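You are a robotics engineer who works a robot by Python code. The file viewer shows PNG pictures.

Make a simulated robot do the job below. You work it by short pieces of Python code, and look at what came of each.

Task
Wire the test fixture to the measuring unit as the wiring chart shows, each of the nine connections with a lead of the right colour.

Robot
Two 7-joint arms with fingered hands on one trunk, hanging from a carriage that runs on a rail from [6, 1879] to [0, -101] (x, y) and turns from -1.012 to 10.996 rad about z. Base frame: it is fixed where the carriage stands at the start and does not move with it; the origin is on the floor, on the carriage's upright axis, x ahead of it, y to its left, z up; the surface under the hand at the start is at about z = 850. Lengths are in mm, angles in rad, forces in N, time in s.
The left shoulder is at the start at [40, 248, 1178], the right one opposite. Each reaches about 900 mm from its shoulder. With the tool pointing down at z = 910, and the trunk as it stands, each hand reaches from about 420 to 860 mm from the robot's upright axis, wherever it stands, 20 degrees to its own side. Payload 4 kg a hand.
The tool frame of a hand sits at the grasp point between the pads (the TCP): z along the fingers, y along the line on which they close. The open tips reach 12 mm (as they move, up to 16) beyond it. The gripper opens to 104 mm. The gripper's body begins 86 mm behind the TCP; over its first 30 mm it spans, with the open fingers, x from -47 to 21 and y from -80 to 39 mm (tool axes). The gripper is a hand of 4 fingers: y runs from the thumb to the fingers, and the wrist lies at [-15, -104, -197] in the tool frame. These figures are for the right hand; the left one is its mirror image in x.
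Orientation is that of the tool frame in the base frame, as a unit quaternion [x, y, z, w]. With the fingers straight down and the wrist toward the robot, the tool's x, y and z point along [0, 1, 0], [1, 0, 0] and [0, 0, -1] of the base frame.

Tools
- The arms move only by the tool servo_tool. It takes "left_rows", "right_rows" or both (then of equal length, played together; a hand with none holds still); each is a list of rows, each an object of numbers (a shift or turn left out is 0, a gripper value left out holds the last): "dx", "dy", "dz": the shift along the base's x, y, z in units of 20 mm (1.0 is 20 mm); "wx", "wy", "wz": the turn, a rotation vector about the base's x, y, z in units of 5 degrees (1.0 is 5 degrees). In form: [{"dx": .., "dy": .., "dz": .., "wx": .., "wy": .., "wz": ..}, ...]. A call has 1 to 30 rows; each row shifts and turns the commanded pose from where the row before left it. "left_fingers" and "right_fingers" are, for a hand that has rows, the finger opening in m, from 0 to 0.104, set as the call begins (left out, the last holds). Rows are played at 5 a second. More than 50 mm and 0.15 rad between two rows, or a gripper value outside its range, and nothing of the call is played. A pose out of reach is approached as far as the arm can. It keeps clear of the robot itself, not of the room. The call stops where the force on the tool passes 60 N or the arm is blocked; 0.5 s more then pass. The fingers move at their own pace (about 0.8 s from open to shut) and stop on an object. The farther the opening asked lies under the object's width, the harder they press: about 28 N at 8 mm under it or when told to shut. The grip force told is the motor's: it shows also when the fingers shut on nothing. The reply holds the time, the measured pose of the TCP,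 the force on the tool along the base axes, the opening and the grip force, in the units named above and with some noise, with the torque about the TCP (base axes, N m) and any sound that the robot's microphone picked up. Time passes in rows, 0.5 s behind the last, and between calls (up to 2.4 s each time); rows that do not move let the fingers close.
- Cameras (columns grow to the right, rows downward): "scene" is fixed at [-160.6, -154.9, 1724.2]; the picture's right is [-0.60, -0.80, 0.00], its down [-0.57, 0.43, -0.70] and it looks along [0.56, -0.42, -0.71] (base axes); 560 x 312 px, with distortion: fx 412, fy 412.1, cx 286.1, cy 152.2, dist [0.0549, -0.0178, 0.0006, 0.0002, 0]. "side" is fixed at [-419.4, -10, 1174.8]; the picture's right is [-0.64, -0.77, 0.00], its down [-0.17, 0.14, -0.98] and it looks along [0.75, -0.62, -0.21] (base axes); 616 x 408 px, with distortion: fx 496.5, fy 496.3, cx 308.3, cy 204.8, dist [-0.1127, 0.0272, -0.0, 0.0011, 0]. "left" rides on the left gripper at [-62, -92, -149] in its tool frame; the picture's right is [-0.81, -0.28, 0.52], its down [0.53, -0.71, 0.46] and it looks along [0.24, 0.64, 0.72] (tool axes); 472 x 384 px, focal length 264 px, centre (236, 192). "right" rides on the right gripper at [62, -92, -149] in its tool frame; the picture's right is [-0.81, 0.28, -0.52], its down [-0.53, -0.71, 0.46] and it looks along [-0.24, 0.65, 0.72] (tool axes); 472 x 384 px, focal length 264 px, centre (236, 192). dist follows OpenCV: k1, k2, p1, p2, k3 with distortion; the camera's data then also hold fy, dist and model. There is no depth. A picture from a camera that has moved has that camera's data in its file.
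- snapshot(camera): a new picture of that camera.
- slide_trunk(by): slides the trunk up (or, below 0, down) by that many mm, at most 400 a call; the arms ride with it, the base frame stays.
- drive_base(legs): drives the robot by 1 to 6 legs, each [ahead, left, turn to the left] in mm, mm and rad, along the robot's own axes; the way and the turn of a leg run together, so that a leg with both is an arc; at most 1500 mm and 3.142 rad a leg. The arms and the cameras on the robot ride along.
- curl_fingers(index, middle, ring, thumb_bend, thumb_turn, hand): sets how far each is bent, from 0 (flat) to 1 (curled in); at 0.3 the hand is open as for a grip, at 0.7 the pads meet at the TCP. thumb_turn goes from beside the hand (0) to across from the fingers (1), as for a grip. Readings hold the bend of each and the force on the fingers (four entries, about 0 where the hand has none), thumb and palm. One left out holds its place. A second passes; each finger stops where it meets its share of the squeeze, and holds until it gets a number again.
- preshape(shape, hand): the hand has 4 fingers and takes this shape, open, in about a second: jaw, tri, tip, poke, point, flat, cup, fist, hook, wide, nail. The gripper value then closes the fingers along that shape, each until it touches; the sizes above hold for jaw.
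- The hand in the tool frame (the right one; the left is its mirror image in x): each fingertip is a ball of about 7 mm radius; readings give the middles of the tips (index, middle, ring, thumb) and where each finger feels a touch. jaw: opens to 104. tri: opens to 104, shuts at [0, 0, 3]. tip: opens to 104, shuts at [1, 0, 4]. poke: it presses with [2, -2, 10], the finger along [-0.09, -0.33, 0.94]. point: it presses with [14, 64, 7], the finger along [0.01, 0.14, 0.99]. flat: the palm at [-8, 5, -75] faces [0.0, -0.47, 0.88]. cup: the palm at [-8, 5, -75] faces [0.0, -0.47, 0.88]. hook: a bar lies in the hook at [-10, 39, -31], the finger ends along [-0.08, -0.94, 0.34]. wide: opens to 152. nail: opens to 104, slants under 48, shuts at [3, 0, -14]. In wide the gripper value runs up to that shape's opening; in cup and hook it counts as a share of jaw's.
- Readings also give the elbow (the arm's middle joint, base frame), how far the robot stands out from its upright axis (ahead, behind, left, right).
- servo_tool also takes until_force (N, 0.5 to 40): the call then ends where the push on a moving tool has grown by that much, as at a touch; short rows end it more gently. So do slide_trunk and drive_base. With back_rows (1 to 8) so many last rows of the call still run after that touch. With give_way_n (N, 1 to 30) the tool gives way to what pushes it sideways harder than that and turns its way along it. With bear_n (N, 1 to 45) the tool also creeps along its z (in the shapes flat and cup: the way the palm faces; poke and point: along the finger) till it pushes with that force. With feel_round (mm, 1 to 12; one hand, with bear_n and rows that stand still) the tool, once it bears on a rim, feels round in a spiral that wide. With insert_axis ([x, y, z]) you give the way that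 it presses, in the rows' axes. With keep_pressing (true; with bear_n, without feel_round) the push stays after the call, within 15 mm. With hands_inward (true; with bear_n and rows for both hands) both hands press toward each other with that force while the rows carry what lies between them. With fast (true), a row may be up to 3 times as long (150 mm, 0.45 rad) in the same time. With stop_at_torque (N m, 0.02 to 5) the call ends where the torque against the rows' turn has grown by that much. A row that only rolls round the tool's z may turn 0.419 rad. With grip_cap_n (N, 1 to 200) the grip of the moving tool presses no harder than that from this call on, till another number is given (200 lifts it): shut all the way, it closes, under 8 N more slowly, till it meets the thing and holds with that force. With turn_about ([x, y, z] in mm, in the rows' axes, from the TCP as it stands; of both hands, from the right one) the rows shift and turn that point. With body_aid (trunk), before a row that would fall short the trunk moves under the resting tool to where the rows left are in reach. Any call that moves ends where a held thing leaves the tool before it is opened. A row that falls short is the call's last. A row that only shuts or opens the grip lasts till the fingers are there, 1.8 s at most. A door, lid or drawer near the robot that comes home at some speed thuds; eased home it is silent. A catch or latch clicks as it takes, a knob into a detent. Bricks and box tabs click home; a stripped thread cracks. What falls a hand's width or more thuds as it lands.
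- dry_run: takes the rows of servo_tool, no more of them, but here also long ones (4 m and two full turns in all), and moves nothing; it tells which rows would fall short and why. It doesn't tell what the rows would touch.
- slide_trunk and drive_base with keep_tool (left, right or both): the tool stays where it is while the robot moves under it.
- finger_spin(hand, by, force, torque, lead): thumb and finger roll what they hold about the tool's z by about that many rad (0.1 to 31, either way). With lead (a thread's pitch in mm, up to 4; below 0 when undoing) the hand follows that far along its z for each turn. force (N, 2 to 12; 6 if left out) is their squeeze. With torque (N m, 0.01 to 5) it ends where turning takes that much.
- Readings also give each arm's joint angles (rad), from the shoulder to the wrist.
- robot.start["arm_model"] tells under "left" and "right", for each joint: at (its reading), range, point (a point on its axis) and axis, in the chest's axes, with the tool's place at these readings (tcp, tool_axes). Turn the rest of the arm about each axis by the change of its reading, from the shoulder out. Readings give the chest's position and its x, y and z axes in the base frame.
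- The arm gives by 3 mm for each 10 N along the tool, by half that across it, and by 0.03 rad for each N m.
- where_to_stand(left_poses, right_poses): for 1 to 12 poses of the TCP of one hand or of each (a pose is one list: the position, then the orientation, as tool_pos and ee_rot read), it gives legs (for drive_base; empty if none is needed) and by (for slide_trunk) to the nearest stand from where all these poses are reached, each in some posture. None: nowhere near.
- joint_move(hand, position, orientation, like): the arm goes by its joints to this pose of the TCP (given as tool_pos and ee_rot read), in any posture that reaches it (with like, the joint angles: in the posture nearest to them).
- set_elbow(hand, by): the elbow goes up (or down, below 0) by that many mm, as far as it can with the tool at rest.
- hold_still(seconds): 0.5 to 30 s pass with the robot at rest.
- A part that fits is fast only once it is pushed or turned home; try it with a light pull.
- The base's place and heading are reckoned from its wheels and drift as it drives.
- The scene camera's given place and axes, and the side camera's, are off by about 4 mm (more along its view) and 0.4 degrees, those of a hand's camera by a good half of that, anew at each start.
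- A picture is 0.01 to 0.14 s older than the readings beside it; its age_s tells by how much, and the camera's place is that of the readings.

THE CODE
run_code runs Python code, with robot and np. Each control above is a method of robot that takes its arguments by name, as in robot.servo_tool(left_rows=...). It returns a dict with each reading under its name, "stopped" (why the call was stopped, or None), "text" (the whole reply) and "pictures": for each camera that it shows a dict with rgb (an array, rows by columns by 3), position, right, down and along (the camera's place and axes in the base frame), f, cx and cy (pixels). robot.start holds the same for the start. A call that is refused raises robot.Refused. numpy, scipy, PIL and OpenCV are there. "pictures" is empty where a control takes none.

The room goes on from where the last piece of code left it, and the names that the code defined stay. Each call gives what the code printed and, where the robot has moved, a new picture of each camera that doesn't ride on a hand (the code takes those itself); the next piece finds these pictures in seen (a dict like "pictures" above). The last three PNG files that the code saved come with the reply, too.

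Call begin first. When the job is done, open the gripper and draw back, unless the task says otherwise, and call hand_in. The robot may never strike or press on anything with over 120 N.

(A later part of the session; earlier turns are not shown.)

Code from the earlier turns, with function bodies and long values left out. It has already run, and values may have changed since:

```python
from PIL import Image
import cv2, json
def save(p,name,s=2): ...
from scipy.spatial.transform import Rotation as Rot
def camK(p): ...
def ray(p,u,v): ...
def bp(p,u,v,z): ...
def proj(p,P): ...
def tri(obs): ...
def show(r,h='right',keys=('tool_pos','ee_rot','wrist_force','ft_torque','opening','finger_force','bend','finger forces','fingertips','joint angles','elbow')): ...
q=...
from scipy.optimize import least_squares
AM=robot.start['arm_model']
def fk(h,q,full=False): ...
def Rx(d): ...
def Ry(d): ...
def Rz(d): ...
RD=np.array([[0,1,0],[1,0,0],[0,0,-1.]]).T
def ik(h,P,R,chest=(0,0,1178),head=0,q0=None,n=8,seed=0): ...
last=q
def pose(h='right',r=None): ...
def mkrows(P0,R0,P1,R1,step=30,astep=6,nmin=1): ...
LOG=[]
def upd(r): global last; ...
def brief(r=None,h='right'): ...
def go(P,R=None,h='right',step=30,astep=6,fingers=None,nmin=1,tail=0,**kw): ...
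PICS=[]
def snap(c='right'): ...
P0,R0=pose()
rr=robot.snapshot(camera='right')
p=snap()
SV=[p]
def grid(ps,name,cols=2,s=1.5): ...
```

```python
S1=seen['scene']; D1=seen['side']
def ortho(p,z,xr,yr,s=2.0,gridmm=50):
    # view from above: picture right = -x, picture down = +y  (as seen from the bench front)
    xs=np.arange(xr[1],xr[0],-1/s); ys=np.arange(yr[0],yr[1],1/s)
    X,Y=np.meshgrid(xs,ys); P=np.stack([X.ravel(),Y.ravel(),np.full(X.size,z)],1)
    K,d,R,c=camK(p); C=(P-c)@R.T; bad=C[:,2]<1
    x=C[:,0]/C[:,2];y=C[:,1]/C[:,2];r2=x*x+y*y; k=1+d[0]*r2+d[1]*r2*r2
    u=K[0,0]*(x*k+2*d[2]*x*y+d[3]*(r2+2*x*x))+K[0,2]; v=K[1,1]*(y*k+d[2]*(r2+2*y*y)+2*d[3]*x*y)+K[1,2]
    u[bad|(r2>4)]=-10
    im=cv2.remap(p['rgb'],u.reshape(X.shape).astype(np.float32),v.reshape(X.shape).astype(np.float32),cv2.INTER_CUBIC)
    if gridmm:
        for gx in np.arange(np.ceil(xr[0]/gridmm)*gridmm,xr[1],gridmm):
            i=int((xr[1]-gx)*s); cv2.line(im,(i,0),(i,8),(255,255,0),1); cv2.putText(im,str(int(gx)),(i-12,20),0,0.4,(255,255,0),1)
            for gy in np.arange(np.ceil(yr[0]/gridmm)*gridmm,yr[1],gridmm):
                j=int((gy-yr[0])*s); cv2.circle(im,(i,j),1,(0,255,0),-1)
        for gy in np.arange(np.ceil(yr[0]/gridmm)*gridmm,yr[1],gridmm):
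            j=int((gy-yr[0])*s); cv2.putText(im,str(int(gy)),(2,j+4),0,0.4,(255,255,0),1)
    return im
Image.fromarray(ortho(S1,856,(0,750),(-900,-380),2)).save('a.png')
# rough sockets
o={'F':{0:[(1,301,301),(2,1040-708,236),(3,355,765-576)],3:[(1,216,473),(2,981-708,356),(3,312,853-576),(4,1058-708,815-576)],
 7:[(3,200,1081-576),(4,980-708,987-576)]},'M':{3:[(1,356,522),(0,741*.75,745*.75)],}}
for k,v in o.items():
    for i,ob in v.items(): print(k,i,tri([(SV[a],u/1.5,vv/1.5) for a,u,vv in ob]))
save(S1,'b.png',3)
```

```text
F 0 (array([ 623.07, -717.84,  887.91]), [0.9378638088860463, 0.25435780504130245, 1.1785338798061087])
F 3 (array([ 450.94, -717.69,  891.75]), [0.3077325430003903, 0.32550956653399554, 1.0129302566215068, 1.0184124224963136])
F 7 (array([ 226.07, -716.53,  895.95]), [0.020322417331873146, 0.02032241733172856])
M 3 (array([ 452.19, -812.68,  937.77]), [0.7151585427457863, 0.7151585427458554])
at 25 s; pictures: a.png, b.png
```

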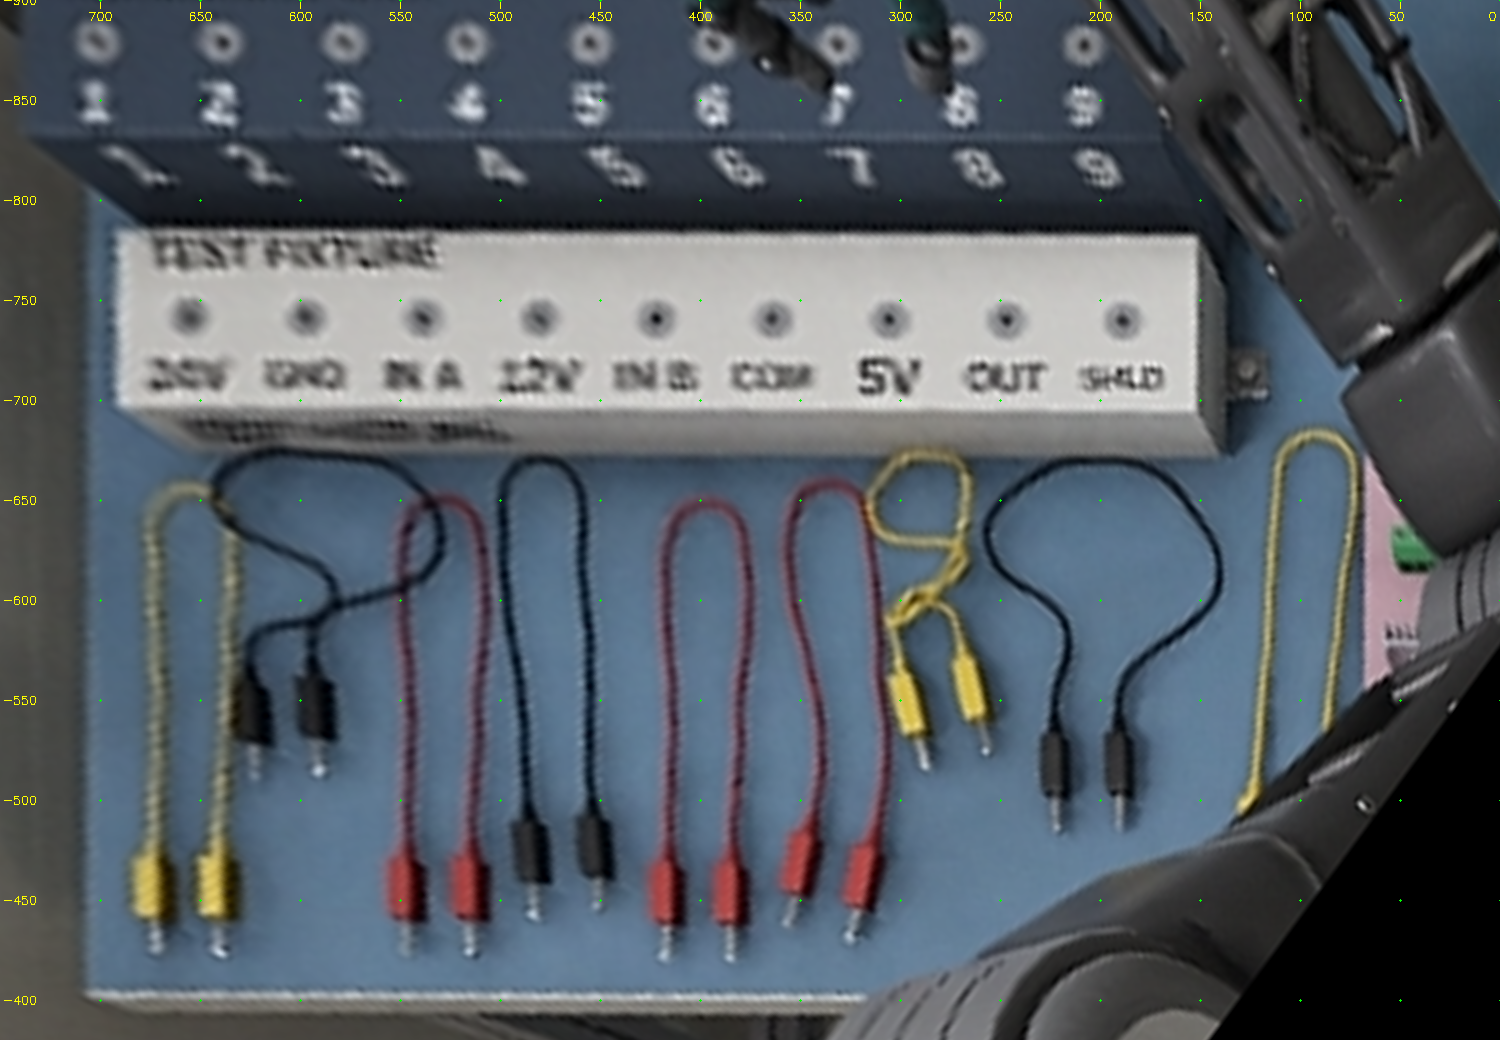

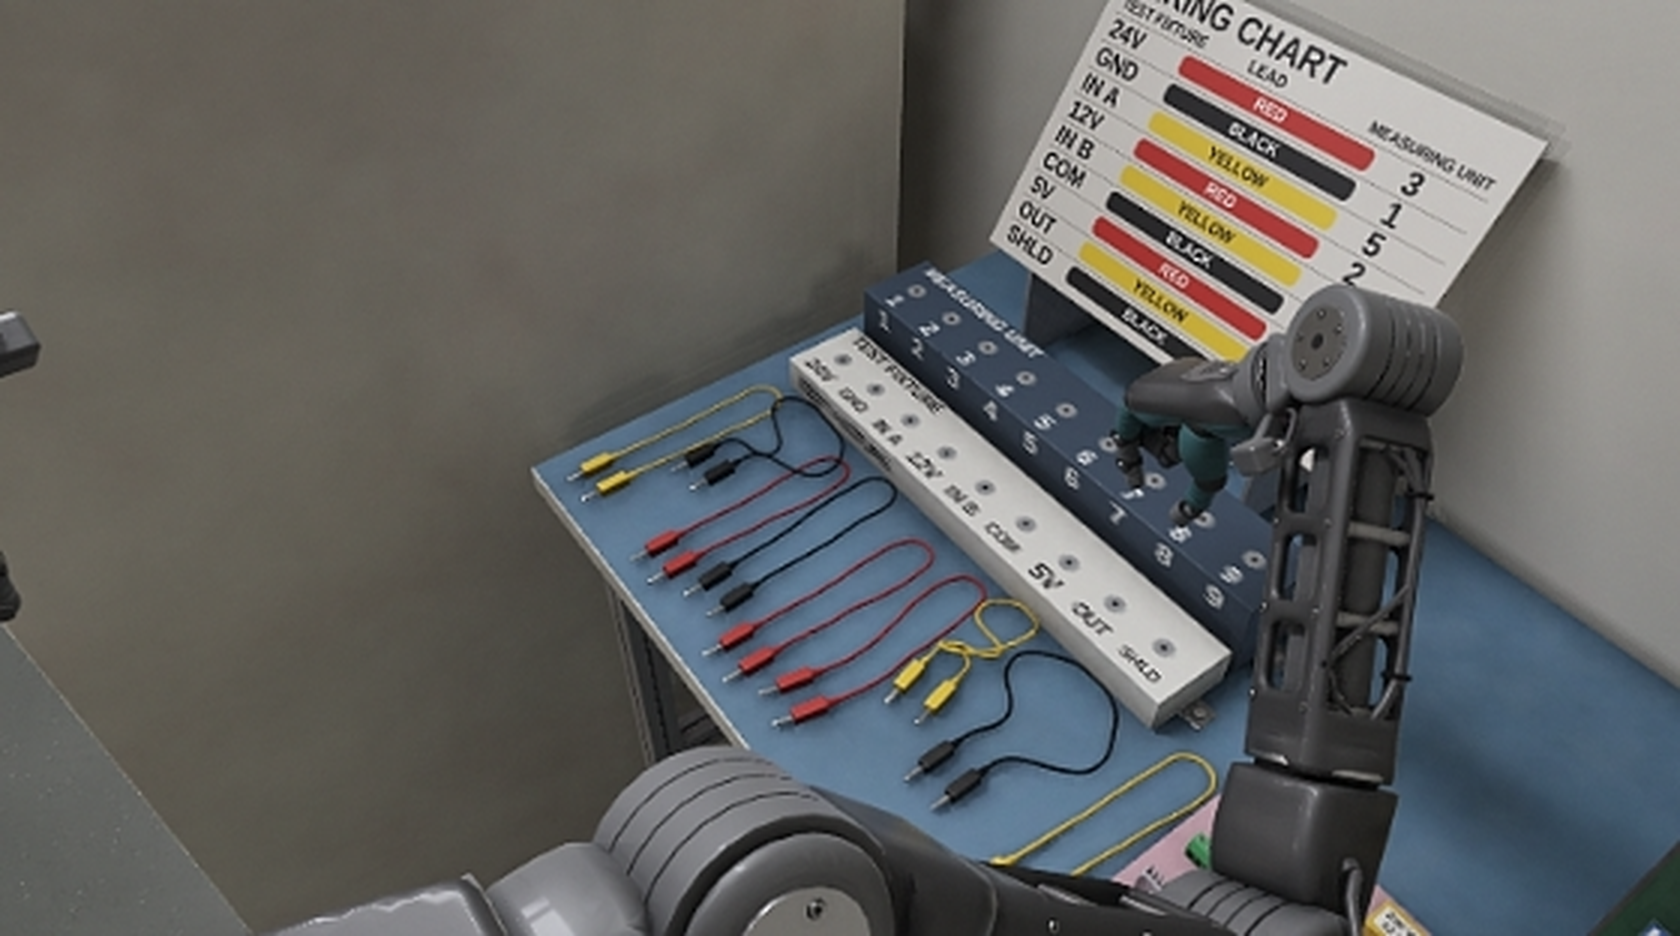

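```python
RI=Rx(-45)@RD; RP=Rx(45)@RD
go((330,-700,1060),RD); 
for P,R in [((330,-717,1020),RI),((330,-810,1020),RI),((450,-810,1010),RI),((450,-717,970),RI),((610,-717,970),RI),((610,-810,1010),RI)]:
    P0,R0=pose(); d=robot.dry_run(right_rows=mkrows(P0,R0,P,R))['text']
    if not d.startswith('every'): print(d); break
    go(P,R,tail=2); brief(); SV.append(snap())
    if last['right_elbow'][2]<1020: break
grid(SV[5:],'a.png',cols=3,s=1.2)
```

```text
right P [ 329.8 -715.2 1018. ] z-axis [-0.   -0.71 -0.71] F [0.17, 0.23, -0.01] op 30.9 gf 0.1 elb [-81.3, -472.9, 1046.9] q [-0.62  0.68  0.98  2.09  0.55 -1.11 -0.53] stop None
right P [ 328.1 -812.2 1020. ] z-axis [-0.   -0.71 -0.7 ] F [0.35, -0.37, 0.35] op 30.9 gf 0.0 elb [-61.3, -501.7, 1071.9] q [-0.61  0.81  1.03  1.76  0.72 -0.96 -0.71] stop None
right P [ 452.4 -809.  1010.6] z-axis [ 0.   -0.71 -0.7 ] F [0.37, -0.13, -0.01] op 30.9 gf 0.0 elb [23.0, -546.0, 1116.4] q [-0.32  1.1   0.57  1.5   0.63 -0.86 -0.45] stop None
right P [ 451.6 -717.2  969.8] z-axis [ 0.   -0.71 -0.71] F [-0.2, 0.15, 0.19] op 30.9 gf 0.1 elb [2.8, -518.3, 1074.8] q [-0.36  0.95  0.52  1.77  0.39 -0.98 -0.26] stop None
right P [ 606.3 -714.2  971.1] z-axis [-0.01 -0.7  -0.71] F [0.02, -0.31, 0.32] op 30.9 gf 0.1 elb [166.3, -502.1, 1083.3] q [ 0.49  0.9  -0.14  1.23  0.28 -0.95 -0.3 ] stop None
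right P [ 612.7 -810.9 1009.7] z-axis [-0.   -0.71 -0.71] F [0.3, -0.31, -0.3] op 30.9 gf 0.0 elb [205.8, -501.9, 1131.2] q [ 0.79  0.92 -0.19  0.83  0.43 -0.79 -0.63] stop None
at 36 s; pictures: scene, side, a.png
```

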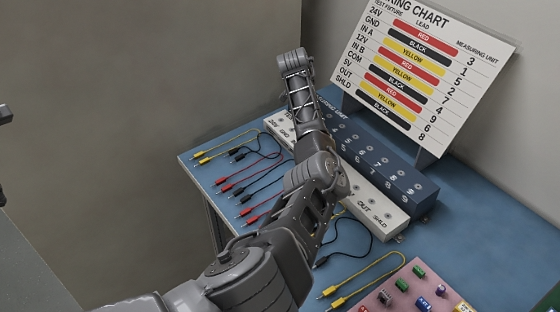

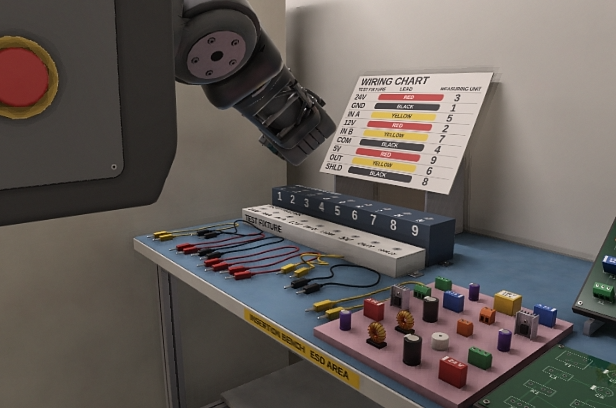

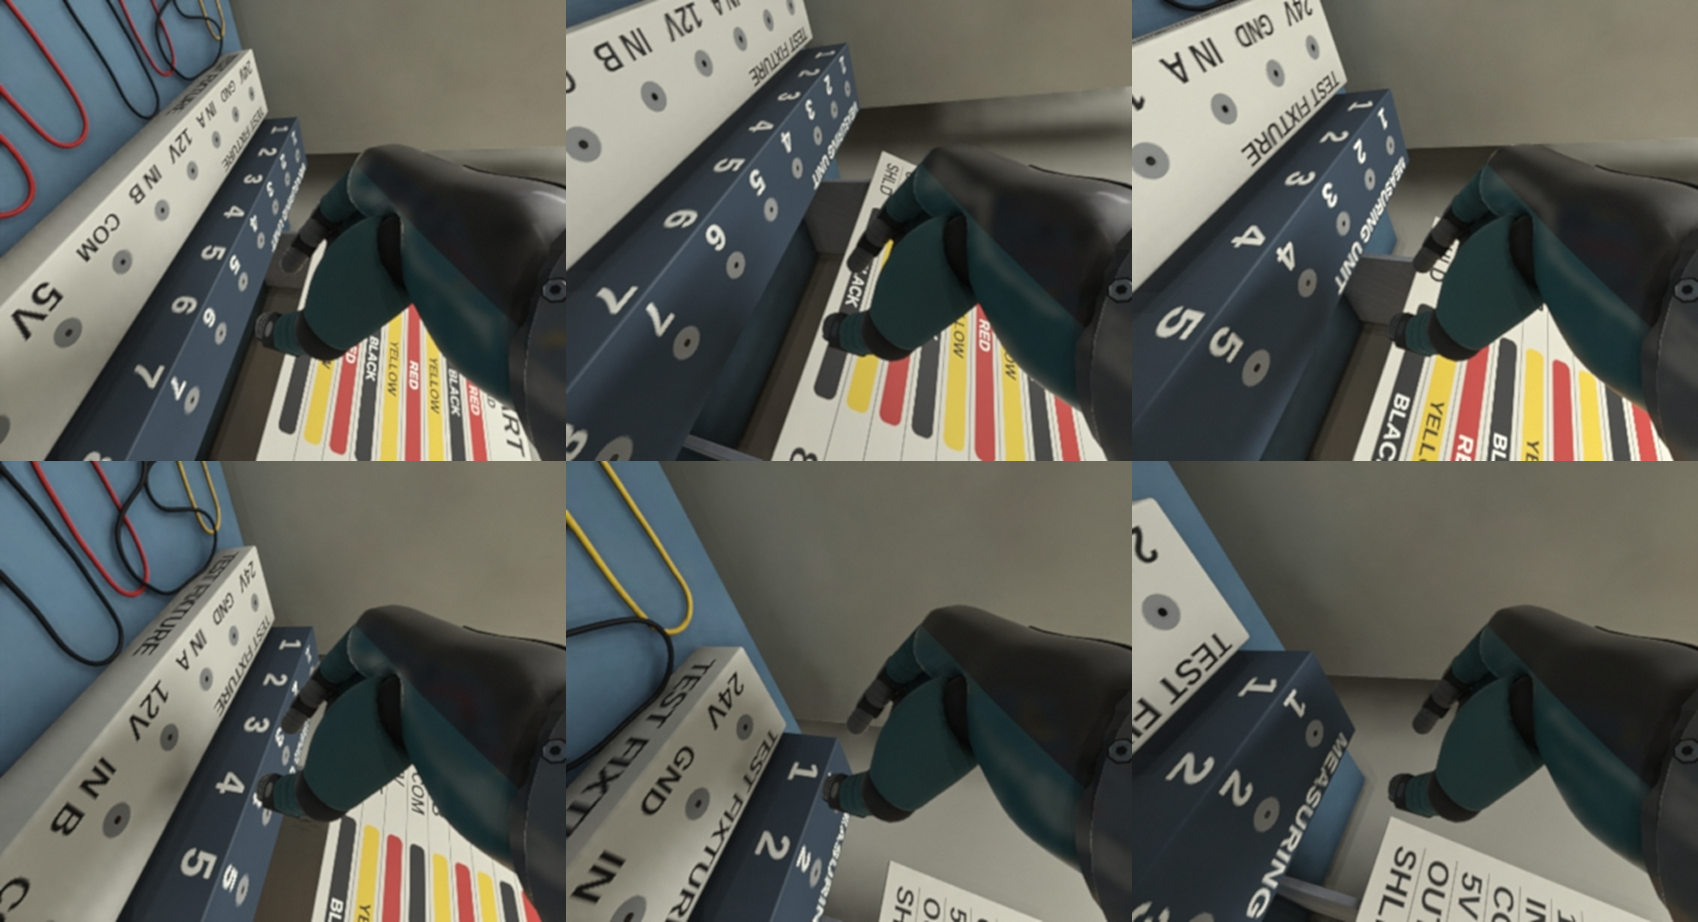

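```python
S2=seen['scene']; D2=seen['side']
SOCK={('F',i):np.array([620-56.3*i,-717.,894.]) for i in range(9)}
SOCK.update({('M',i):np.array([620-56.3*i,-812.,938.]) for i in range(9)})
def findsock(p,key,rad=9,s=3.0):
    c=SOCK[key]; w=rad+13
    uv=proj(p,c)[0]; H,W=p['rgb'].shape[:2]
    if not(8<uv[0]<W-8 and 8<uv[1]<H-8) or (c-p['position'])@p['along']<20: return None
    im=ortho(p,c[2],(c[0]-w,c[0]+w),(c[1]-w,c[1]+w),s,0).astype(np.float32).mean(2)
    n=int(12*s); yy,xx=np.mgrid[-n:n+1,-n:n+1]; rr=np.hypot(xx,yy)/s
    T=np.where(rr<2.3,0.15,np.where(rr<8.3,0.55 ,0.9 if key[0]=='F' else 0.25)).astype(np.float32)
    T=cv2.GaussianBlur(T,(0,0),1.0*s)
    m=cv2.matchTemplate(im,T,cv2.TM_CCOEFF_NORMED); _,mx,_,(i,j)=cv2.minMaxLoc(m)
    if not(0<i<m.shape[1]-1 and 0<j<m.shape[0]-1): return None
    di=0.5*(m[j,i-1]-m[j,i+1])/(m[j,i-1]-2*m[j,i]+m[j,i+1]); dj=0.5*(m[j-1,i]-m[j+1,i])/(m[j-1,i]-2*m[j,i]+m[j+1,i])
    X=np.array([c[0]+w-(i+di+n)/s,c[1]-w+(j+dj+n)/s,c[2]])
    return proj(p,X)[0],mx,X
OBS=[]
for k,p in enumerate(SV):
    for key in SOCK:
        o=findsock(p,key)
        if o and o[1]>0.85 and np.linalg.norm(SOCK[key]-p['position'])<480: OBS.append((k,key,o[0],o[1]))
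print(len(OBS),[sum(1 for o in OBS if o[0]==k) for k in range(len(SV))])
# nominal camera in the tool frame
for p in SV[::3]:
    print(p['R'].T@(p['position']-p['P']),p['R'].T@p['along'])
def corr(p,x):
    K,d,R,c=camK(p); q=dict(p); R2=Rot.from_rotvec(np.radians(x[3:6])).as_matrix()@R
    q['position']=c+R.T@x[:3]; q['right'],q['down'],q['along']=R2; return q
def socks(y):
    o={}
    for i in range(9):
        o[('F',i)]=np.array([y[0]-y[3]*i,y[1]+y[4]*i,y[2]]); o[('M',i)]=np.array([y[5]-y[3]*i,y[6]+y[8]*i,y[7]])
    return o
def res(x):
    S=socks(x[6:]); cs=[corr(p,x[:6]) for p in SV]
    return np.r_[np.concatenate([proj(cs[k],S[key])[0]-uv for k,key,uv,_ in OBS]),x[:3]/2.5*0.3,x[3:6]/0.25*0.3]
x0=np.r_[np.zeros(6),620,-717,894,56.3,0,620,-812,938,0]
s=least_squares(res,x0,loss='soft_l1',f_scale=0.5); print(s.x); rr=res(s.x)[:-6].reshape(-1,2); print('rms',rr.std(0))
for k in range(len(SV)):
    m=[i for i,o in enumerate(OBS) if o[0]==k]
    if m: print(k,rr[m].mean(0),rr[m].std(0))
print(np.sqrt(np.diag(np.linalg.inv(s.jac.T@s.jac)))*0.3)
```

```text
73 [2, 5, 8, 7, 7, 13, 11, 8, 7, 3, 2]
[  64.62  -91.   -146.92] [-0.25  0.65  0.72]
[  62.91  -91.19 -147.54] [-0.24  0.65  0.72]
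[  62.15  -91.63 -149.89] [-0.24  0.64  0.72]
[  60.87  -90.06 -147.85] [-0.25  0.64  0.72]
[  -2.23    1.64   -2.53    0.1     0.23   -0.6   615.51 -714.46  890.75   56.07    0.15  615.25 -809.95  934.67    0.15]
rms [0.34 0.52]
0 [0.41 0.69] [0.04 0.2 ]
1 [-0.15  0.44] [0.1  0.05]
2 [ 0.   -0.53] [0.13 0.21]
3 [0.31 0.03] [0.12 0.08]
4 [-0.34  0.04] [0.07 0.07]
5 [-0.23 -0.52] [0.23 0.25]
6 [-0.03  0.15] [0.18 0.16]
7 [0.21 0.33] [0.07 0.18]
8 [0.53 0.51] [0.24 0.75]
9 [-0.25 -0.38] [0.22 0.46]
10 [-0.84 -0.99] [0.1 0.1]
[0.9  2.05 1.88 0.05 0.07 0.05 2.88 0.45 0.31 0.03 0.04 2.88 0.42 0.35 0.05]
at 36 s; pictures: none, as the robot has not moved
```

```python
for i in range(4):
    upd(robot.hold_still(seconds=0.5)); p=snap(); print(p['P'],p['position'],p['R'].T@(p['position']-p['P']),Rot.from_matrix(p['R']@RI.T).as_rotvec()*57.3,last['right_ee_rot'],p['along']*1000)
go((560,-760,1010),RI); brief()
for i in range(4):
    p=snap(); print(p['P'],p['position'],p['R'].T@(p['position']-p['P']),Rot.from_matrix(p['R']@RI.T).as_rotvec()*57.3,p['along']*1000); upd(robot.hold_still(seconds=0.5))
```

```text
[ 612.8 -810.5 1009.5] [ 521.  -661.  1070.7] [  62.24  -92.29 -148.77] [-0.    0.01 -0.18] [0.654, 0.652, -0.271, 0.27] [ 642.7 -687.  -339.1]
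[ 612.8 -810.4 1009.4] [ 521.  -660.9 1070.6] [  62.24  -92.29 -148.77] [-0.    0.01 -0.18] [0.654, 0.652, -0.271, 0.27] [ 642.7 -687.  -339.2]
[ 612.8 -810.4 1009.4] [ 521.  -660.9 1070.7] [  62.17  -92.29 -148.84] [-0.    0.01 -0.18] [0.654, 0.652, -0.271, 0.27] [ 642.6 -687.  -339.2]
[ 612.8 -810.5 1009.4] [ 521.  -660.9 1070.7] [  62.24  -92.29 -148.91] [-0.    0.01 -0.18] [0.654, 0.652, -0.271, 0.27] [ 642.6 -687.  -339.1]
right P [ 559.7 -760.2 1009.9] z-axis [ 0.01 -0.71 -0.7 ] F [0.3, -0.1, 0.1] op 30.9 gf 0.1 elb [118.5, -533.4, 1108.2] q [ 0.32  1.06 -0.01  1.32  0.46 -0.93 -0.36] stop None
[ 559.7 -760.2 1009.9] [ 467.6 -611.5 1071.1] [  61.12  -90.81 -149.53] [-0.33 -0.28  0.38] [ 651.1 -682.5 -332.1]
[ 559.6 -760.3 1009.4] [ 468.2 -612.8 1070.3] [  61.41  -90.44 -147.88] [-0.08 -0.03  0.36] [ 649.5 -683.2 -333.7]
[ 559.9 -762.2 1007.6] [ 468.2 -612.8 1070.2] [  61.55  -90.73 -150.43] [-0.08 -0.03  0.36] [ 649.5 -683.2 -333.8]
[ 559.9 -762.1 1007.6] [ 468.2 -612.8 1070.2] [  61.48  -90.73 -150.36] [-0.08 -0.03  0.36] [ 649.5 -683.2 -333.8]
at 41 s; pictures: scene, side
```

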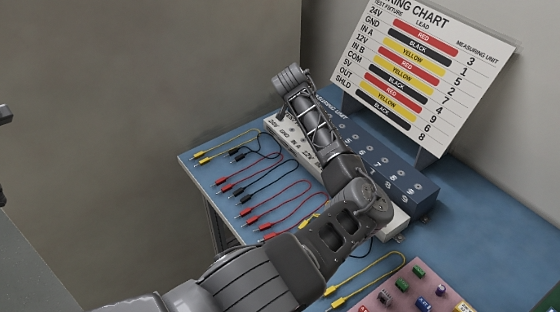

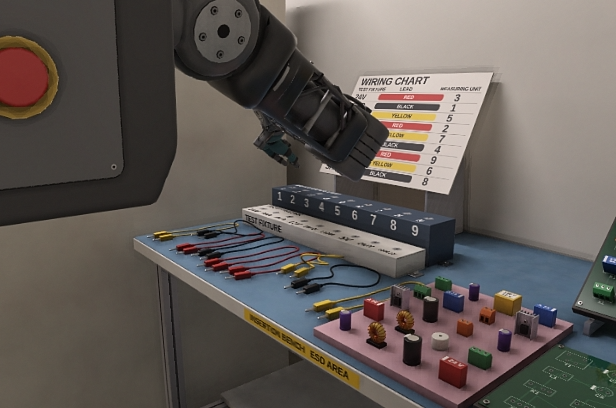

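```python
def line():
    p=snap(); print(last['clock'],p['P'],p['position'],p['R'].T@(p['position']-p['P']),Rot.from_matrix(p['R']@RI.T).as_rotvec()*57.3,last['right_joint angles'],last['chest position']); return p
T=[]
for i in range(2):
    upd(robot.hold_still(seconds=0.5)); T.append(line())
for d in [dict(dx=-1),dict(dx=1),dict(dy=1),dict(dy=-1),dict(dz=1),dict(dz=-1)]:
    print(d); upd(robot.servo_tool(right_rows=[d])); line()
    upd(robot.hold_still(seconds=1)); T.append(line())
    upd(robot.hold_still(seconds=1)); line()
```

```text
41.6 [ 559.9 -762.2 1007.7] [ 468.2 -612.8 1070.2] [  61.62  -90.73 -150.36] [-0.08 -0.03  0.36] [0.326, 1.063, -0.01, 1.319, 0.457, -0.932, -0.361] [1.4, -0.6, 1248.4]
42.1 [ 559.9 -762.2 1007.7] [ 468.2 -612.8 1070.2] [  61.62  -90.73 -150.36] [-0.08 -0.03  0.36] [0.326, 1.063, -0.01, 1.319, 0.457, -0.932, -0.361] [1.4, -0.6, 1248.4]
{'dx': -1}
42.8 [ 539.2 -759.8 1010.9] [ 446.5 -611.2 1073.4] [  60.12  -91.4  -150.37] [-0.33 -0.28  0.38] [0.176, 1.107, 0.086, 1.405, 0.489, -0.934, -0.323] [1.7, -0.5, 1248.4]
43.8 [ 538.8 -760.1 1010.6] [ 446.4 -611.4 1073.4] [  60.33  -91.59 -150.22] [-0.26 -0.06  0.29] [0.18, 1.107, 0.082, 1.403, 0.489, -0.935, -0.323] [1.4, -0.6, 1248.4]
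44.8 [ 538.8 -760.1 1010.6] [ 446.4 -611.4 1073.4] [  60.33  -91.59 -150.22] [-0.26 -0.06  0.29] [0.18, 1.107, 0.082, 1.403, 0.489, -0.935, -0.323] [1.4, -0.6, 1248.4]
{'dx': 1}
45.8 [ 557.7 -761.4 1010.8] [ 466.2 -614.  1072.5] [  60.19  -90.7  -148.51] [-0.26 -0.06  0.29] [0.319, 1.072, -0.012, 1.325, 0.466, -0.932, -0.356] [1.2, -0.6, 1248.4]
46.8 [ 558.1 -761.2 1010.7] [ 466.6 -613.9 1072.5] [  60.05  -90.7  -148.51] [-0.26 -0.06  0.29] [0.321, 1.072, -0.012, 1.325, 0.466, -0.932, -0.356] [1.4, -0.6, 1248.4]
47.8 [ 558.1 -761.3 1010.8] [ 466.6 -613.9 1072.5] [  60.19  -90.7  -148.51] [-0.26 -0.06  0.29] [0.321, 1.072, -0.012, 1.325, 0.466, -0.932, -0.356] [1.4, -0.6, 1248.4]
{'dy': 1}
49.1 [ 557.3 -742.  1009.3] [ 466.8 -592.  1071.6] [  61.59  -89.69 -150.78] [-0.26 -0.06  0.29] [0.281, 1.066, 0.0, 1.393, 0.435, -0.967, -0.304] [1.4, -0.6, 1248.4]
50.1 [ 557.3 -742.  1009.3] [ 466.8 -592.1 1071.6] [  61.52  -89.69 -150.71] [-0.26 -0.06  0.29] [0.281, 1.066, 0.0, 1.393, 0.435, -0.967, -0.304] [1.4, -0.6, 1248.4]
51.1 [ 557.3 -742.1 1009.3] [ 466.8 -592.1 1071.6] [  61.59  -89.69 -150.78] [-0.26 -0.06  0.29] [0.281, 1.066, 0.0, 1.393, 0.435, -0.967, -0.304] [1.4, -0.6, 1248.4]
{'dy': -1}
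51.8 [ 558.8 -761.7 1010.4] [ 465.6 -613.3 1070.8] [  61.82  -92.4  -148.32] [-0.26 -0.06  0.29] [0.321, 1.072, -0.014, 1.321, 0.466, -0.93, -0.358] [1.4, -0.6, 1248.4]
52.8 [ 558.7 -761.5 1010.6] [ 465.5 -613.  1070.8] [  62.03  -92.4  -148.25] [-0.26 -0.06  0.29] [0.319, 1.072, -0.012, 1.323, 0.464, -0.93, -0.356] [1.4, -0.6, 1248.4]
53.8 [ 558.8 -761.5 1010.6] [ 465.5 -613.  1070.8] [  62.03  -92.5  -148.25] [-0.26 -0.06  0.29] [0.319, 1.072, -0.012, 1.323, 0.464, -0.93, -0.356] [1.4, -0.6, 1248.4]
{'dz': 1}
55.1 [ 559.7 -763.2 1030.8] [ 468.9 -614.2 1091.8] [  61.81  -89.99 -149.16] [-0.26 -0.06  0.29] [0.349, 1.089, -0.014, 1.33, 0.487, -0.962, -0.375] [1.5, -0.7, 1248.4]
56.1 [ 559.6 -762.9 1030.6] [ 468.8 -614.  1091.6] [  61.74  -89.99 -149.08] [-0.26 -0.06  0.29] [0.349, 1.089, -0.014, 1.33, 0.487, -0.962, -0.375] [1.4, -0.6, 1248.4]
57.1 [ 559.6 -762.9 1030.6] [ 468.8 -614.  1091.6] [  61.74  -89.99 -149.08] [-0.26 -0.06  0.29] [0.349, 1.089, -0.014, 1.33, 0.487, -0.962, -0.375] [1.4, -0.6, 1248.4]
{'dz': -1}
57.7 [ 559.1 -762.4 1010.1] [ 467.4 -613.  1070.3] [  62.66  -90.89 -148.88] [-0.26 -0.06  0.29] [0.323, 1.072, -0.014, 1.318, 0.466, -0.927, -0.36] [1.5, -0.7, 1248.4]
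58.7 [ 559.  -762.2 1010. ] [ 467.3 -612.8 1070.4] [  62.52  -90.89 -149.02] [-0.26 -0.06  0.29] [0.323, 1.072, -0.014, 1.318, 0.466, -0.927, -0.36] [1.4, -0.6, 1248.4]
59.7 [ 559.  -762.2 1010. ] [ 467.3 -612.8 1070.4] [  62.52  -90.89 -149.02] [-0.26 -0.06  0.29] [0.323, 1.072, -0.014, 1.318, 0.466, -0.927, -0.36] [1.4, -0.6, 1248.4]
at 60 s; pictures: scene, side
```

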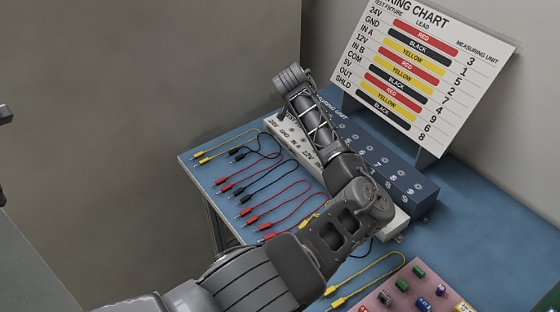

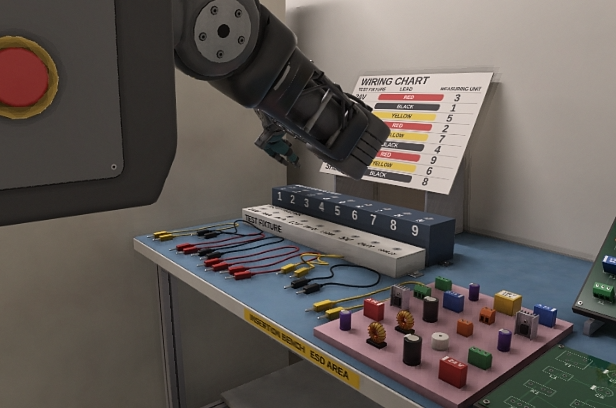

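```python
XB=s.x.copy(); SOCK=socks(XB[6:])
for p in T:
    q=corr(p,XB[:6]); out=[]
    for key in [('M',0),('M',1),('M',2),('F',0),('F',1)]:
        o=findsock(q,key)
        if o and o[1]>0.8: out.append((key,o[0].round(2),(o[2]-SOCK[key])[:2].round(1)))
    print(p['position'],out[:3])
```

```text
[ 468.2 -612.8 1070.2] [(('M', 0), array([194.79, 215.81]), array([ 0.8, -1.5])), (('M', 1), array([172.38, 262.99]), array([ 0.6, -1.9])), (('M', 2), array([141.47, 326.2 ]), array([ 0.4, -1.1]))]
[ 468.2 -612.8 1070.2] [(('M', 0), array([194.78, 215.83]), array([ 0.8, -1.5])), (('M', 1), array([172.38, 263.03]), array([ 0.6, -1.9])), (('M', 2), array([141.47, 326.21]), array([ 0.4, -1.1]))]
[ 446.4 -611.4 1073.4] [(('M', 0), array([200.95, 201.26]), array([ 2.1, -2.4])), (('M', 1), array([180.79, 243.63]), array([ 1.5, -3. ])), (('M', 2), array([153.36, 299.84]), array([ 0.5, -2.5]))]
[ 466.6 -613.9 1072.5] [(('M', 0), array([193.6 , 214.48]), array([ 0., -1.])), (('M', 1), array([171.14, 261.31]), array([ 0. , -1.7])), (('M', 2), array([140.15, 323.9 ]), array([-0.1, -1.1]))]
[ 466.8 -592.1 1071.6] [(('M', 0), array([200.36, 225.49]), array([1.7, 0.1])), (('M', 1), array([179.88, 271.02]), array([1.5, 0.1])), (('M', 2), array([152.43, 331.86]), array([1.1, 0.3]))]
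[ 465.5 -613.  1070.8] [(('M', 0), array([194.55, 214.43]), array([-0.9, -0.3])), (('M', 1), array([172.17, 261.36]), array([-1. , -0.9])), (('M', 2), array([141.29, 324.1 ]), array([-1.1, -0.2]))]
[ 468.8 -614.  1091.6] [(('M', 0), array([177.59, 212.66]), array([ 2.1, -0.8])), (('M', 1), array([153.41, 258.1 ]), array([ 2.1, -1.4])), (('M', 2), array([120.  , 319.21]), array([ 1.4, -1. ]))]
[ 467.3 -612.8 1070.4] [(('M', 0), array([194.29, 213.82]), array([-0.2,  1.5])), (('M', 1), array([171.82, 260.8 ]), array([0. , 0.9])), (('M', 2), array([140.7 , 323.79]), array([0.1, 1.5]))]
at 60 s; pictures: none, as the robot has not moved
```

```python
EST={'P':np.array([559.0,-761.9,1009.9]),'R':pose()[1],'var':0.3}
def rowsum(rows):
    d=np.zeros(3);R=np.eye(3)
    for w in rows:
        d+=20*np.array([w.get('dx',0),w.get('dy',0),w.get('dz',0)]); R=Rot.from_rotvec(np.radians(5*np.array([w.get('wx',0),w.get('wy',0),w.get('wz',0)]))).as_matrix()@R
    return d,R
def fuse(r,d=np.zeros(3),dR=np.eye(3),reset=False):
    P,R=pose('right',r)
    Pp=EST['P']+d; Rp=dR@EST['R']
    moved=np.linalg.norm(d)+100*np.linalg.norm(Rot.from_matrix(dR).as_rotvec())
    if reset or np.linalg.norm(P-Pp)>6: EST.update(P=P,R=R,var=1.0); return
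    if moved<1.5: EST.update(P=Pp,R=Rp); return
    v=EST['var']+min(0.3,0.03+moved*0.003); k=v/(v+1.0)
    EST['P']=Pp+k*(P-Pp); EST['R']=Rot.from_rotvec(k*Rot.from_matrix(R@Rp.T).as_rotvec()).as_matrix()@Rp; EST['var']=v*(1-k)
def servo(rows,fingers=None,**kw):
    a={'right_rows':rows}
    if fingers is not None: a['right_fingers']=fingers
    r=upd(robot.servo_tool(**a,**kw)); d,dR=rowsum(rows)
    fuse(r,d,dR,reset=bool(r['stopped']) or any(k in kw for k in('bear_n','give_way_n','turn_about')))
    return r
def go(P,R=None,step=30,astep=6,fingers=None,nmin=1,tail=0,**kw):
    R=EST['R'] if R is None else R
    rows=mkrows(EST['P'],EST['R'],P,R,step,astep,nmin)+[{}]*tail
    while rows:
        r=servo(rows[:30],fingers,**kw); rows=rows[30:]
        if r['stopped']: print('STOPPED',r['stopped']); break
    return r
def rel(d,**kw): return go(EST['P']+np.array(d,float),**kw)
CAMP=np.array([62.,-91.8,-149.3]); 
CAMR=np.array([[-0.8106,0.2747,-0.5171],[-0.5323,-0.7135,0.4555],[-0.2438,0.6446,0.7247]])
def snap(c='right'):
    r=robot.snapshot(camera=c); p=r['pictures'][c]
    if c=='right':
        p['P'],p['R']=EST['P'].copy(),EST['R'].copy(); p['tips']=np.array(last['right_fingertips']); p['q']=last['right_joint angles']
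    p['cam']=c; PICS.append(p); p['id']=len(PICS)-1; return p
go((585,-600,1050),RD); brief()
go((585,-440,930),RP,fingers=0.016,tail=1); brief(); print(EST['P'])
p=snap(); save(p,'a.png')
```

```text
right P [ 583.8 -600.7 1051.1] z-axis [-0. -0. -1.] F [1.2, 0.6, 0.1] op 30.9 gf 0.0 elb [174.3, -513.5, 1105.7] q [ 0.6   0.93  0.05  1.32  0.95 -1.41 -0.23] stop None
right P [ 586.6 -441.5  929.3] z-axis [ 0.    0.71 -0.71] F [-0.4, 0.8, -0.5] op 17.1 gf 0.0 elb [167.6, -439.1, 1013.9] q [ 0.39  0.59  0.27  1.21  1.31 -1.37 -0.15] stop None
[ 585.64 -440.6   929.72]
at 64 s; pictures: scene, side, a.png
```

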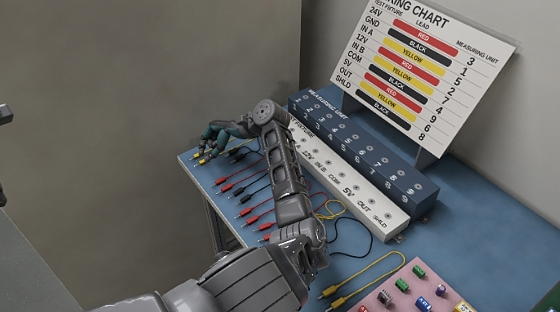

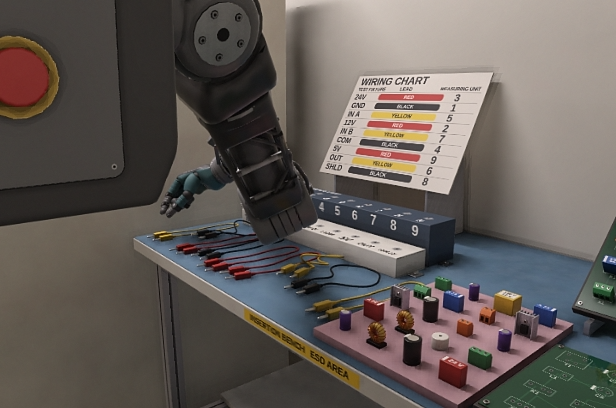

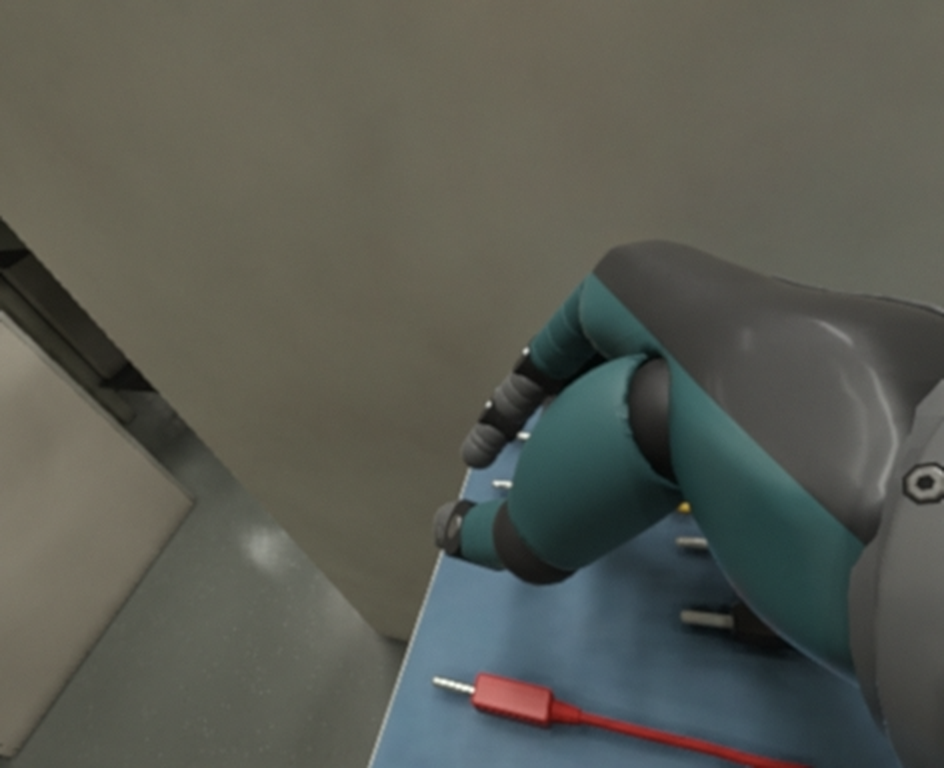

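```python
upd(robot.set_elbow(hand='right',by=120)); brief(); print(last['text'][:300])
go((585,-440,885),RP,tail=1); brief()
```

```text
right P [ 586.5 -441.5  929.2] z-axis [ 0.    0.71 -0.71] F [-0.5, 0.3, -0.4] op 17.1 gf 0.0 elb [137.6, -535.0, 1128.3] q [ 0.55  1.14 -0.65  1.22  2.17 -0.87 -0.23] stop None
clock: 65.7
left_tool_pos: [457.3, -45.6, 1230.9]
left_ee_rot: [0.707, 0.707, 0.0, 0.0]
left_wrist_force: [0.0, -0.5, 0.5]
left_ft_torque: [0.03, 0.0, -0.03]
left_opening: 103.8
left_finger_force: 0.1
left_shape: jaw
left_bend: [0.3, 0.3, 0.3, 0.3, 0.97]
left_finger forces: [0.0, 0.0, 0.1, 0.1, 0.0,
right P [ 584.9 -440.3  883.6] z-axis [ 0.    0.71 -0.71] F [-0.1, -0.1, 0.4] op 17.1 gf 0.1 elb [149.7, -522.2, 1110.4] q [ 0.53  1.06 -0.66  1.12  2.19 -0.85 -0.34] stop None
at 66 s; pictures: scene, side
```

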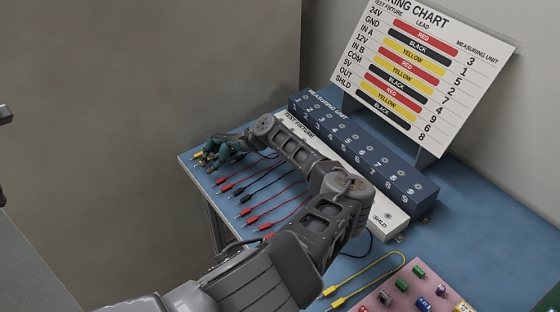

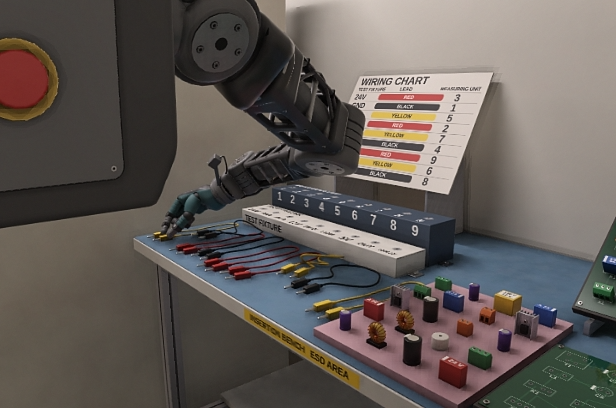

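```python
r=rel((0,0,-40),step=2,until_force=1.5); brief(); print(r['text'][r['text'].find('right_tool_pos'):])
p=snap(); save(p,'a.png')
def crop(p,c,w,h,s):
    im=p['rgb']; M=np.array([[s,0,-(c[0]-w/2)*s+(s-1)/2],[0,s,-(c[1]-h/2)*s+(s-1)/2]],float)
    return cv2.warpAffine(im,M,(int(w*s),int(h*s)),flags=cv2.INTER_CUBIC)
d=snap('side'); Image.fromarray(crop(d,(205,215),140,90,8)).save('b.png')
```

```text
STOPPED stopped in row 13 (right hand): the force on the tool changed by as much as was asked; the commanded pose now lies on the row's line, as far along as the tool got
right P [ 585.7 -439.4  861.5] z-axis [ 0.    0.71 -0.71] F [-0.4, -1.1, 0.2] op 17.3 gf 0.1 elb [153.6, -513.0, 1095.3] q [ 0.52  1.02 -0.65  1.06  2.19 -0.86 -0.39] stop stopped in row 13 (right hand): the force on the tool changed by as much as was asked; the commanded pose now lies on the row's line, as far along as the tool got
right_tool_pos: [585.7, -439.4, 861.5]
right_ee_rot: [0.653, 0.653, 0.271, -0.27]
right_wrist_force: [-0.4, -1.1, 0.2]
right_ft_torque: [-0.01, 0.03, -0.02]
right_opening: 17.3
right_finger_force: 0.1
right_shape: tip
right_bend: [0.64, 0.93, 0.95, 0.63, 1.0]
right_finger forces: [0.0, 0.0, 0.0, 0.0, 0.5, 0.0]
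right_fingertips: [[-0.1, 14.5, 3.4], [-9.3, -4.7, -45.6], [-24.4, -6.6, -55.4], [0.7, -15.5, 3.1]]
right_touch: [-, -, -, [-4.7, -17.7, 11.4]]
right_joint angles: [0.515, 1.019, -0.654, 1.063, 2.19, -0.859, -0.391]
right_elbow: [153.6, -513.0, 1095.3]
right joints allow a turn about the tool's z of: [2.094, -0.524]
trunk travel left (down, up): [-370.0, 393.0]
robot x, y, heading: [-1.1, 1.6, 0.0]
stands out: [628.0, 94.0, 351.0, 655.0]
chest position: [0.7, -0.3, 1249.0]
chest axes: [[1.0, 0.0, 0.0], [0.0, 1.0, 0.0], [0.0, 0.0, 1.0]]
stopped in row 13 (right hand): the force on the tool changed by as much as was asked; the commanded pose now lies on the row's line, as far along as the tool got
at 70 s; pictures: scene, side, a.png, b.png
```

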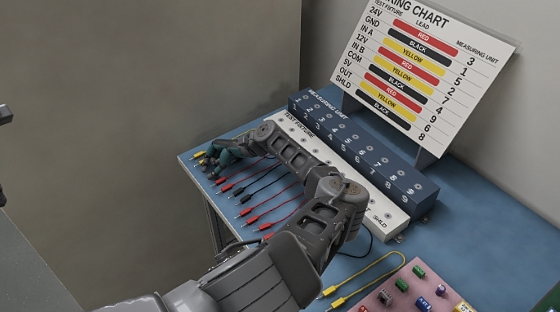

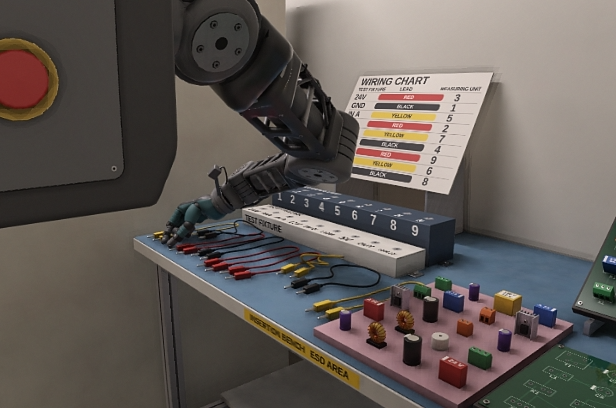

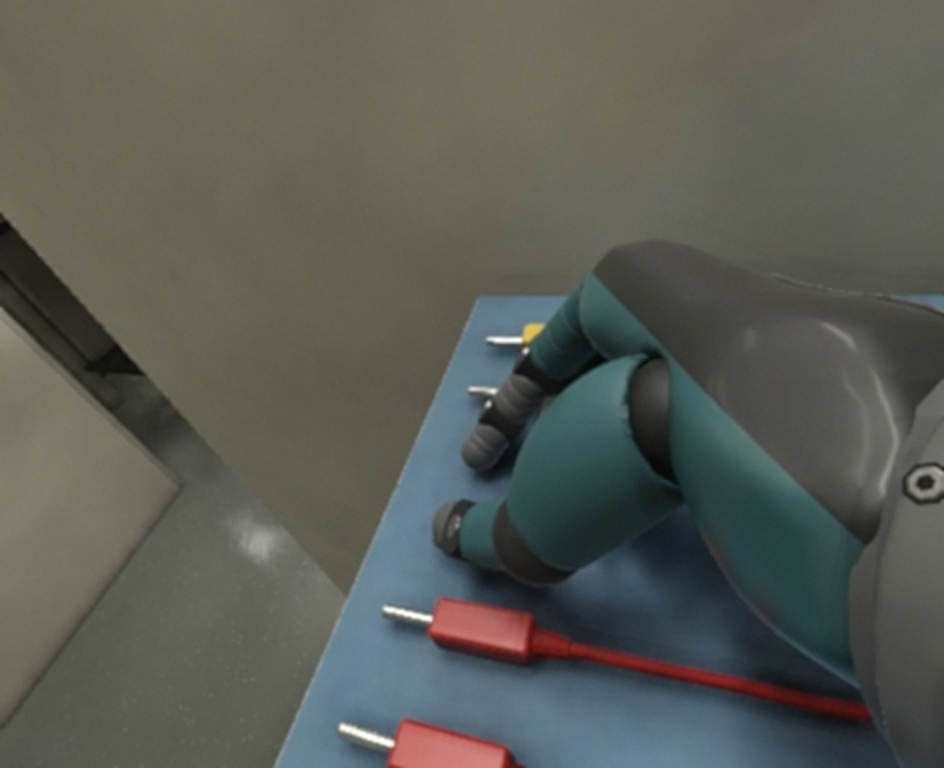

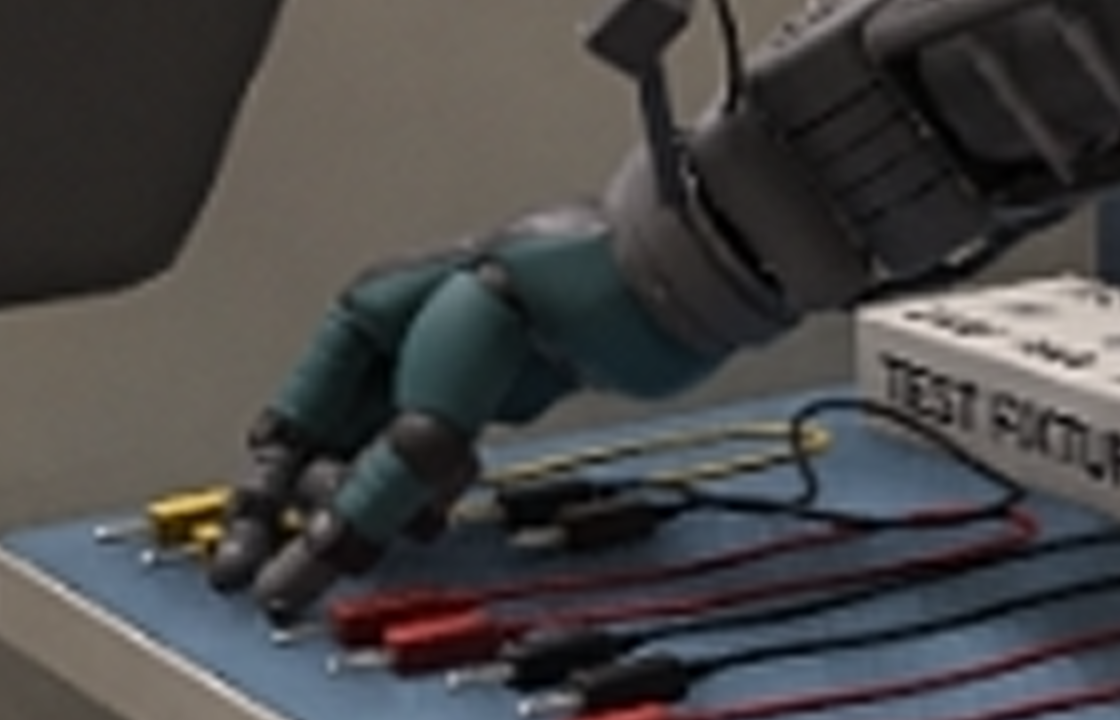

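```python
PT=p
rel((0,0,12))
def cam(p,x=None):
    "hand picture with the filtered pose and the mounting correction"
    x=XB[:6] if x is None else x
    q=dict(p); q['position']=p['P']+p['R']@CAMP; q['right'],q['down'],q['along']=CAMR@p['R'].T
    return corr(q,x)
def toolcam(p,x=None):
    q=dict(p); q['P']=np.zeros(3); q['R']=np.eye(3); return cam(q,x)
def drawpts(im,uvs,c,w,h,s,col=(0,255,0),r=2):
    for u,v in np.atleast_2d(uvs):
        cv2.circle(im,(int(round((u-(c[0]-w/2))*s+(s-1)/2)),int(round((v-(c[1]-h/2))*s+(s-1)/2))),r,col,1,cv2.LINE_AA)
def ticks(im,c,w,h,s,step=10):
    for u in range(int(np.ceil((c[0]-w/2)/step))*step,int(c[0]+w/2),step):
        x=int((u-(c[0]-w/2))*s+(s-1)/2); cv2.line(im,(x,0),(x,6),(255,255,0),1); cv2.putText(im,str(u),(x-12,18),0,0.4,(255,255,0),1)
    for v in range(int(np.ceil((c[1]-h/2)/step))*step,int(c[1]+h/2),step):
        y=int((v-(c[1]-h/2))*s+(s-1)/2); cv2.line(im,(0,y),(6,y),(255,255,0),1); cv2.putText(im,str(v),(8,y+4),0,0.4,(255,255,0),1)
    return im
c=(245,275);w,h,s=130,140,8
im=ticks(crop(PT,c,w,h,s),c,w,h,s)
tp=PT['tips'][[0,3]]
drawpts(im,proj(toolcam(PT,np.zeros(6)),tp),c,w,h,s,(255,0,0),int(7*264/190*s)); drawpts(im,proj(toolcam(PT),tp),c,w,h,s,(0,255,0),int(7*264/190*s))
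drawpts(im,proj(toolcam(PT),[[-4.7,-17.7,11.4]]),c,w,h,s,(0,255,0),4)
Image.fromarray(im).save('a.png')
```

```text
at 70 s; pictures: scene, side, a.png
```

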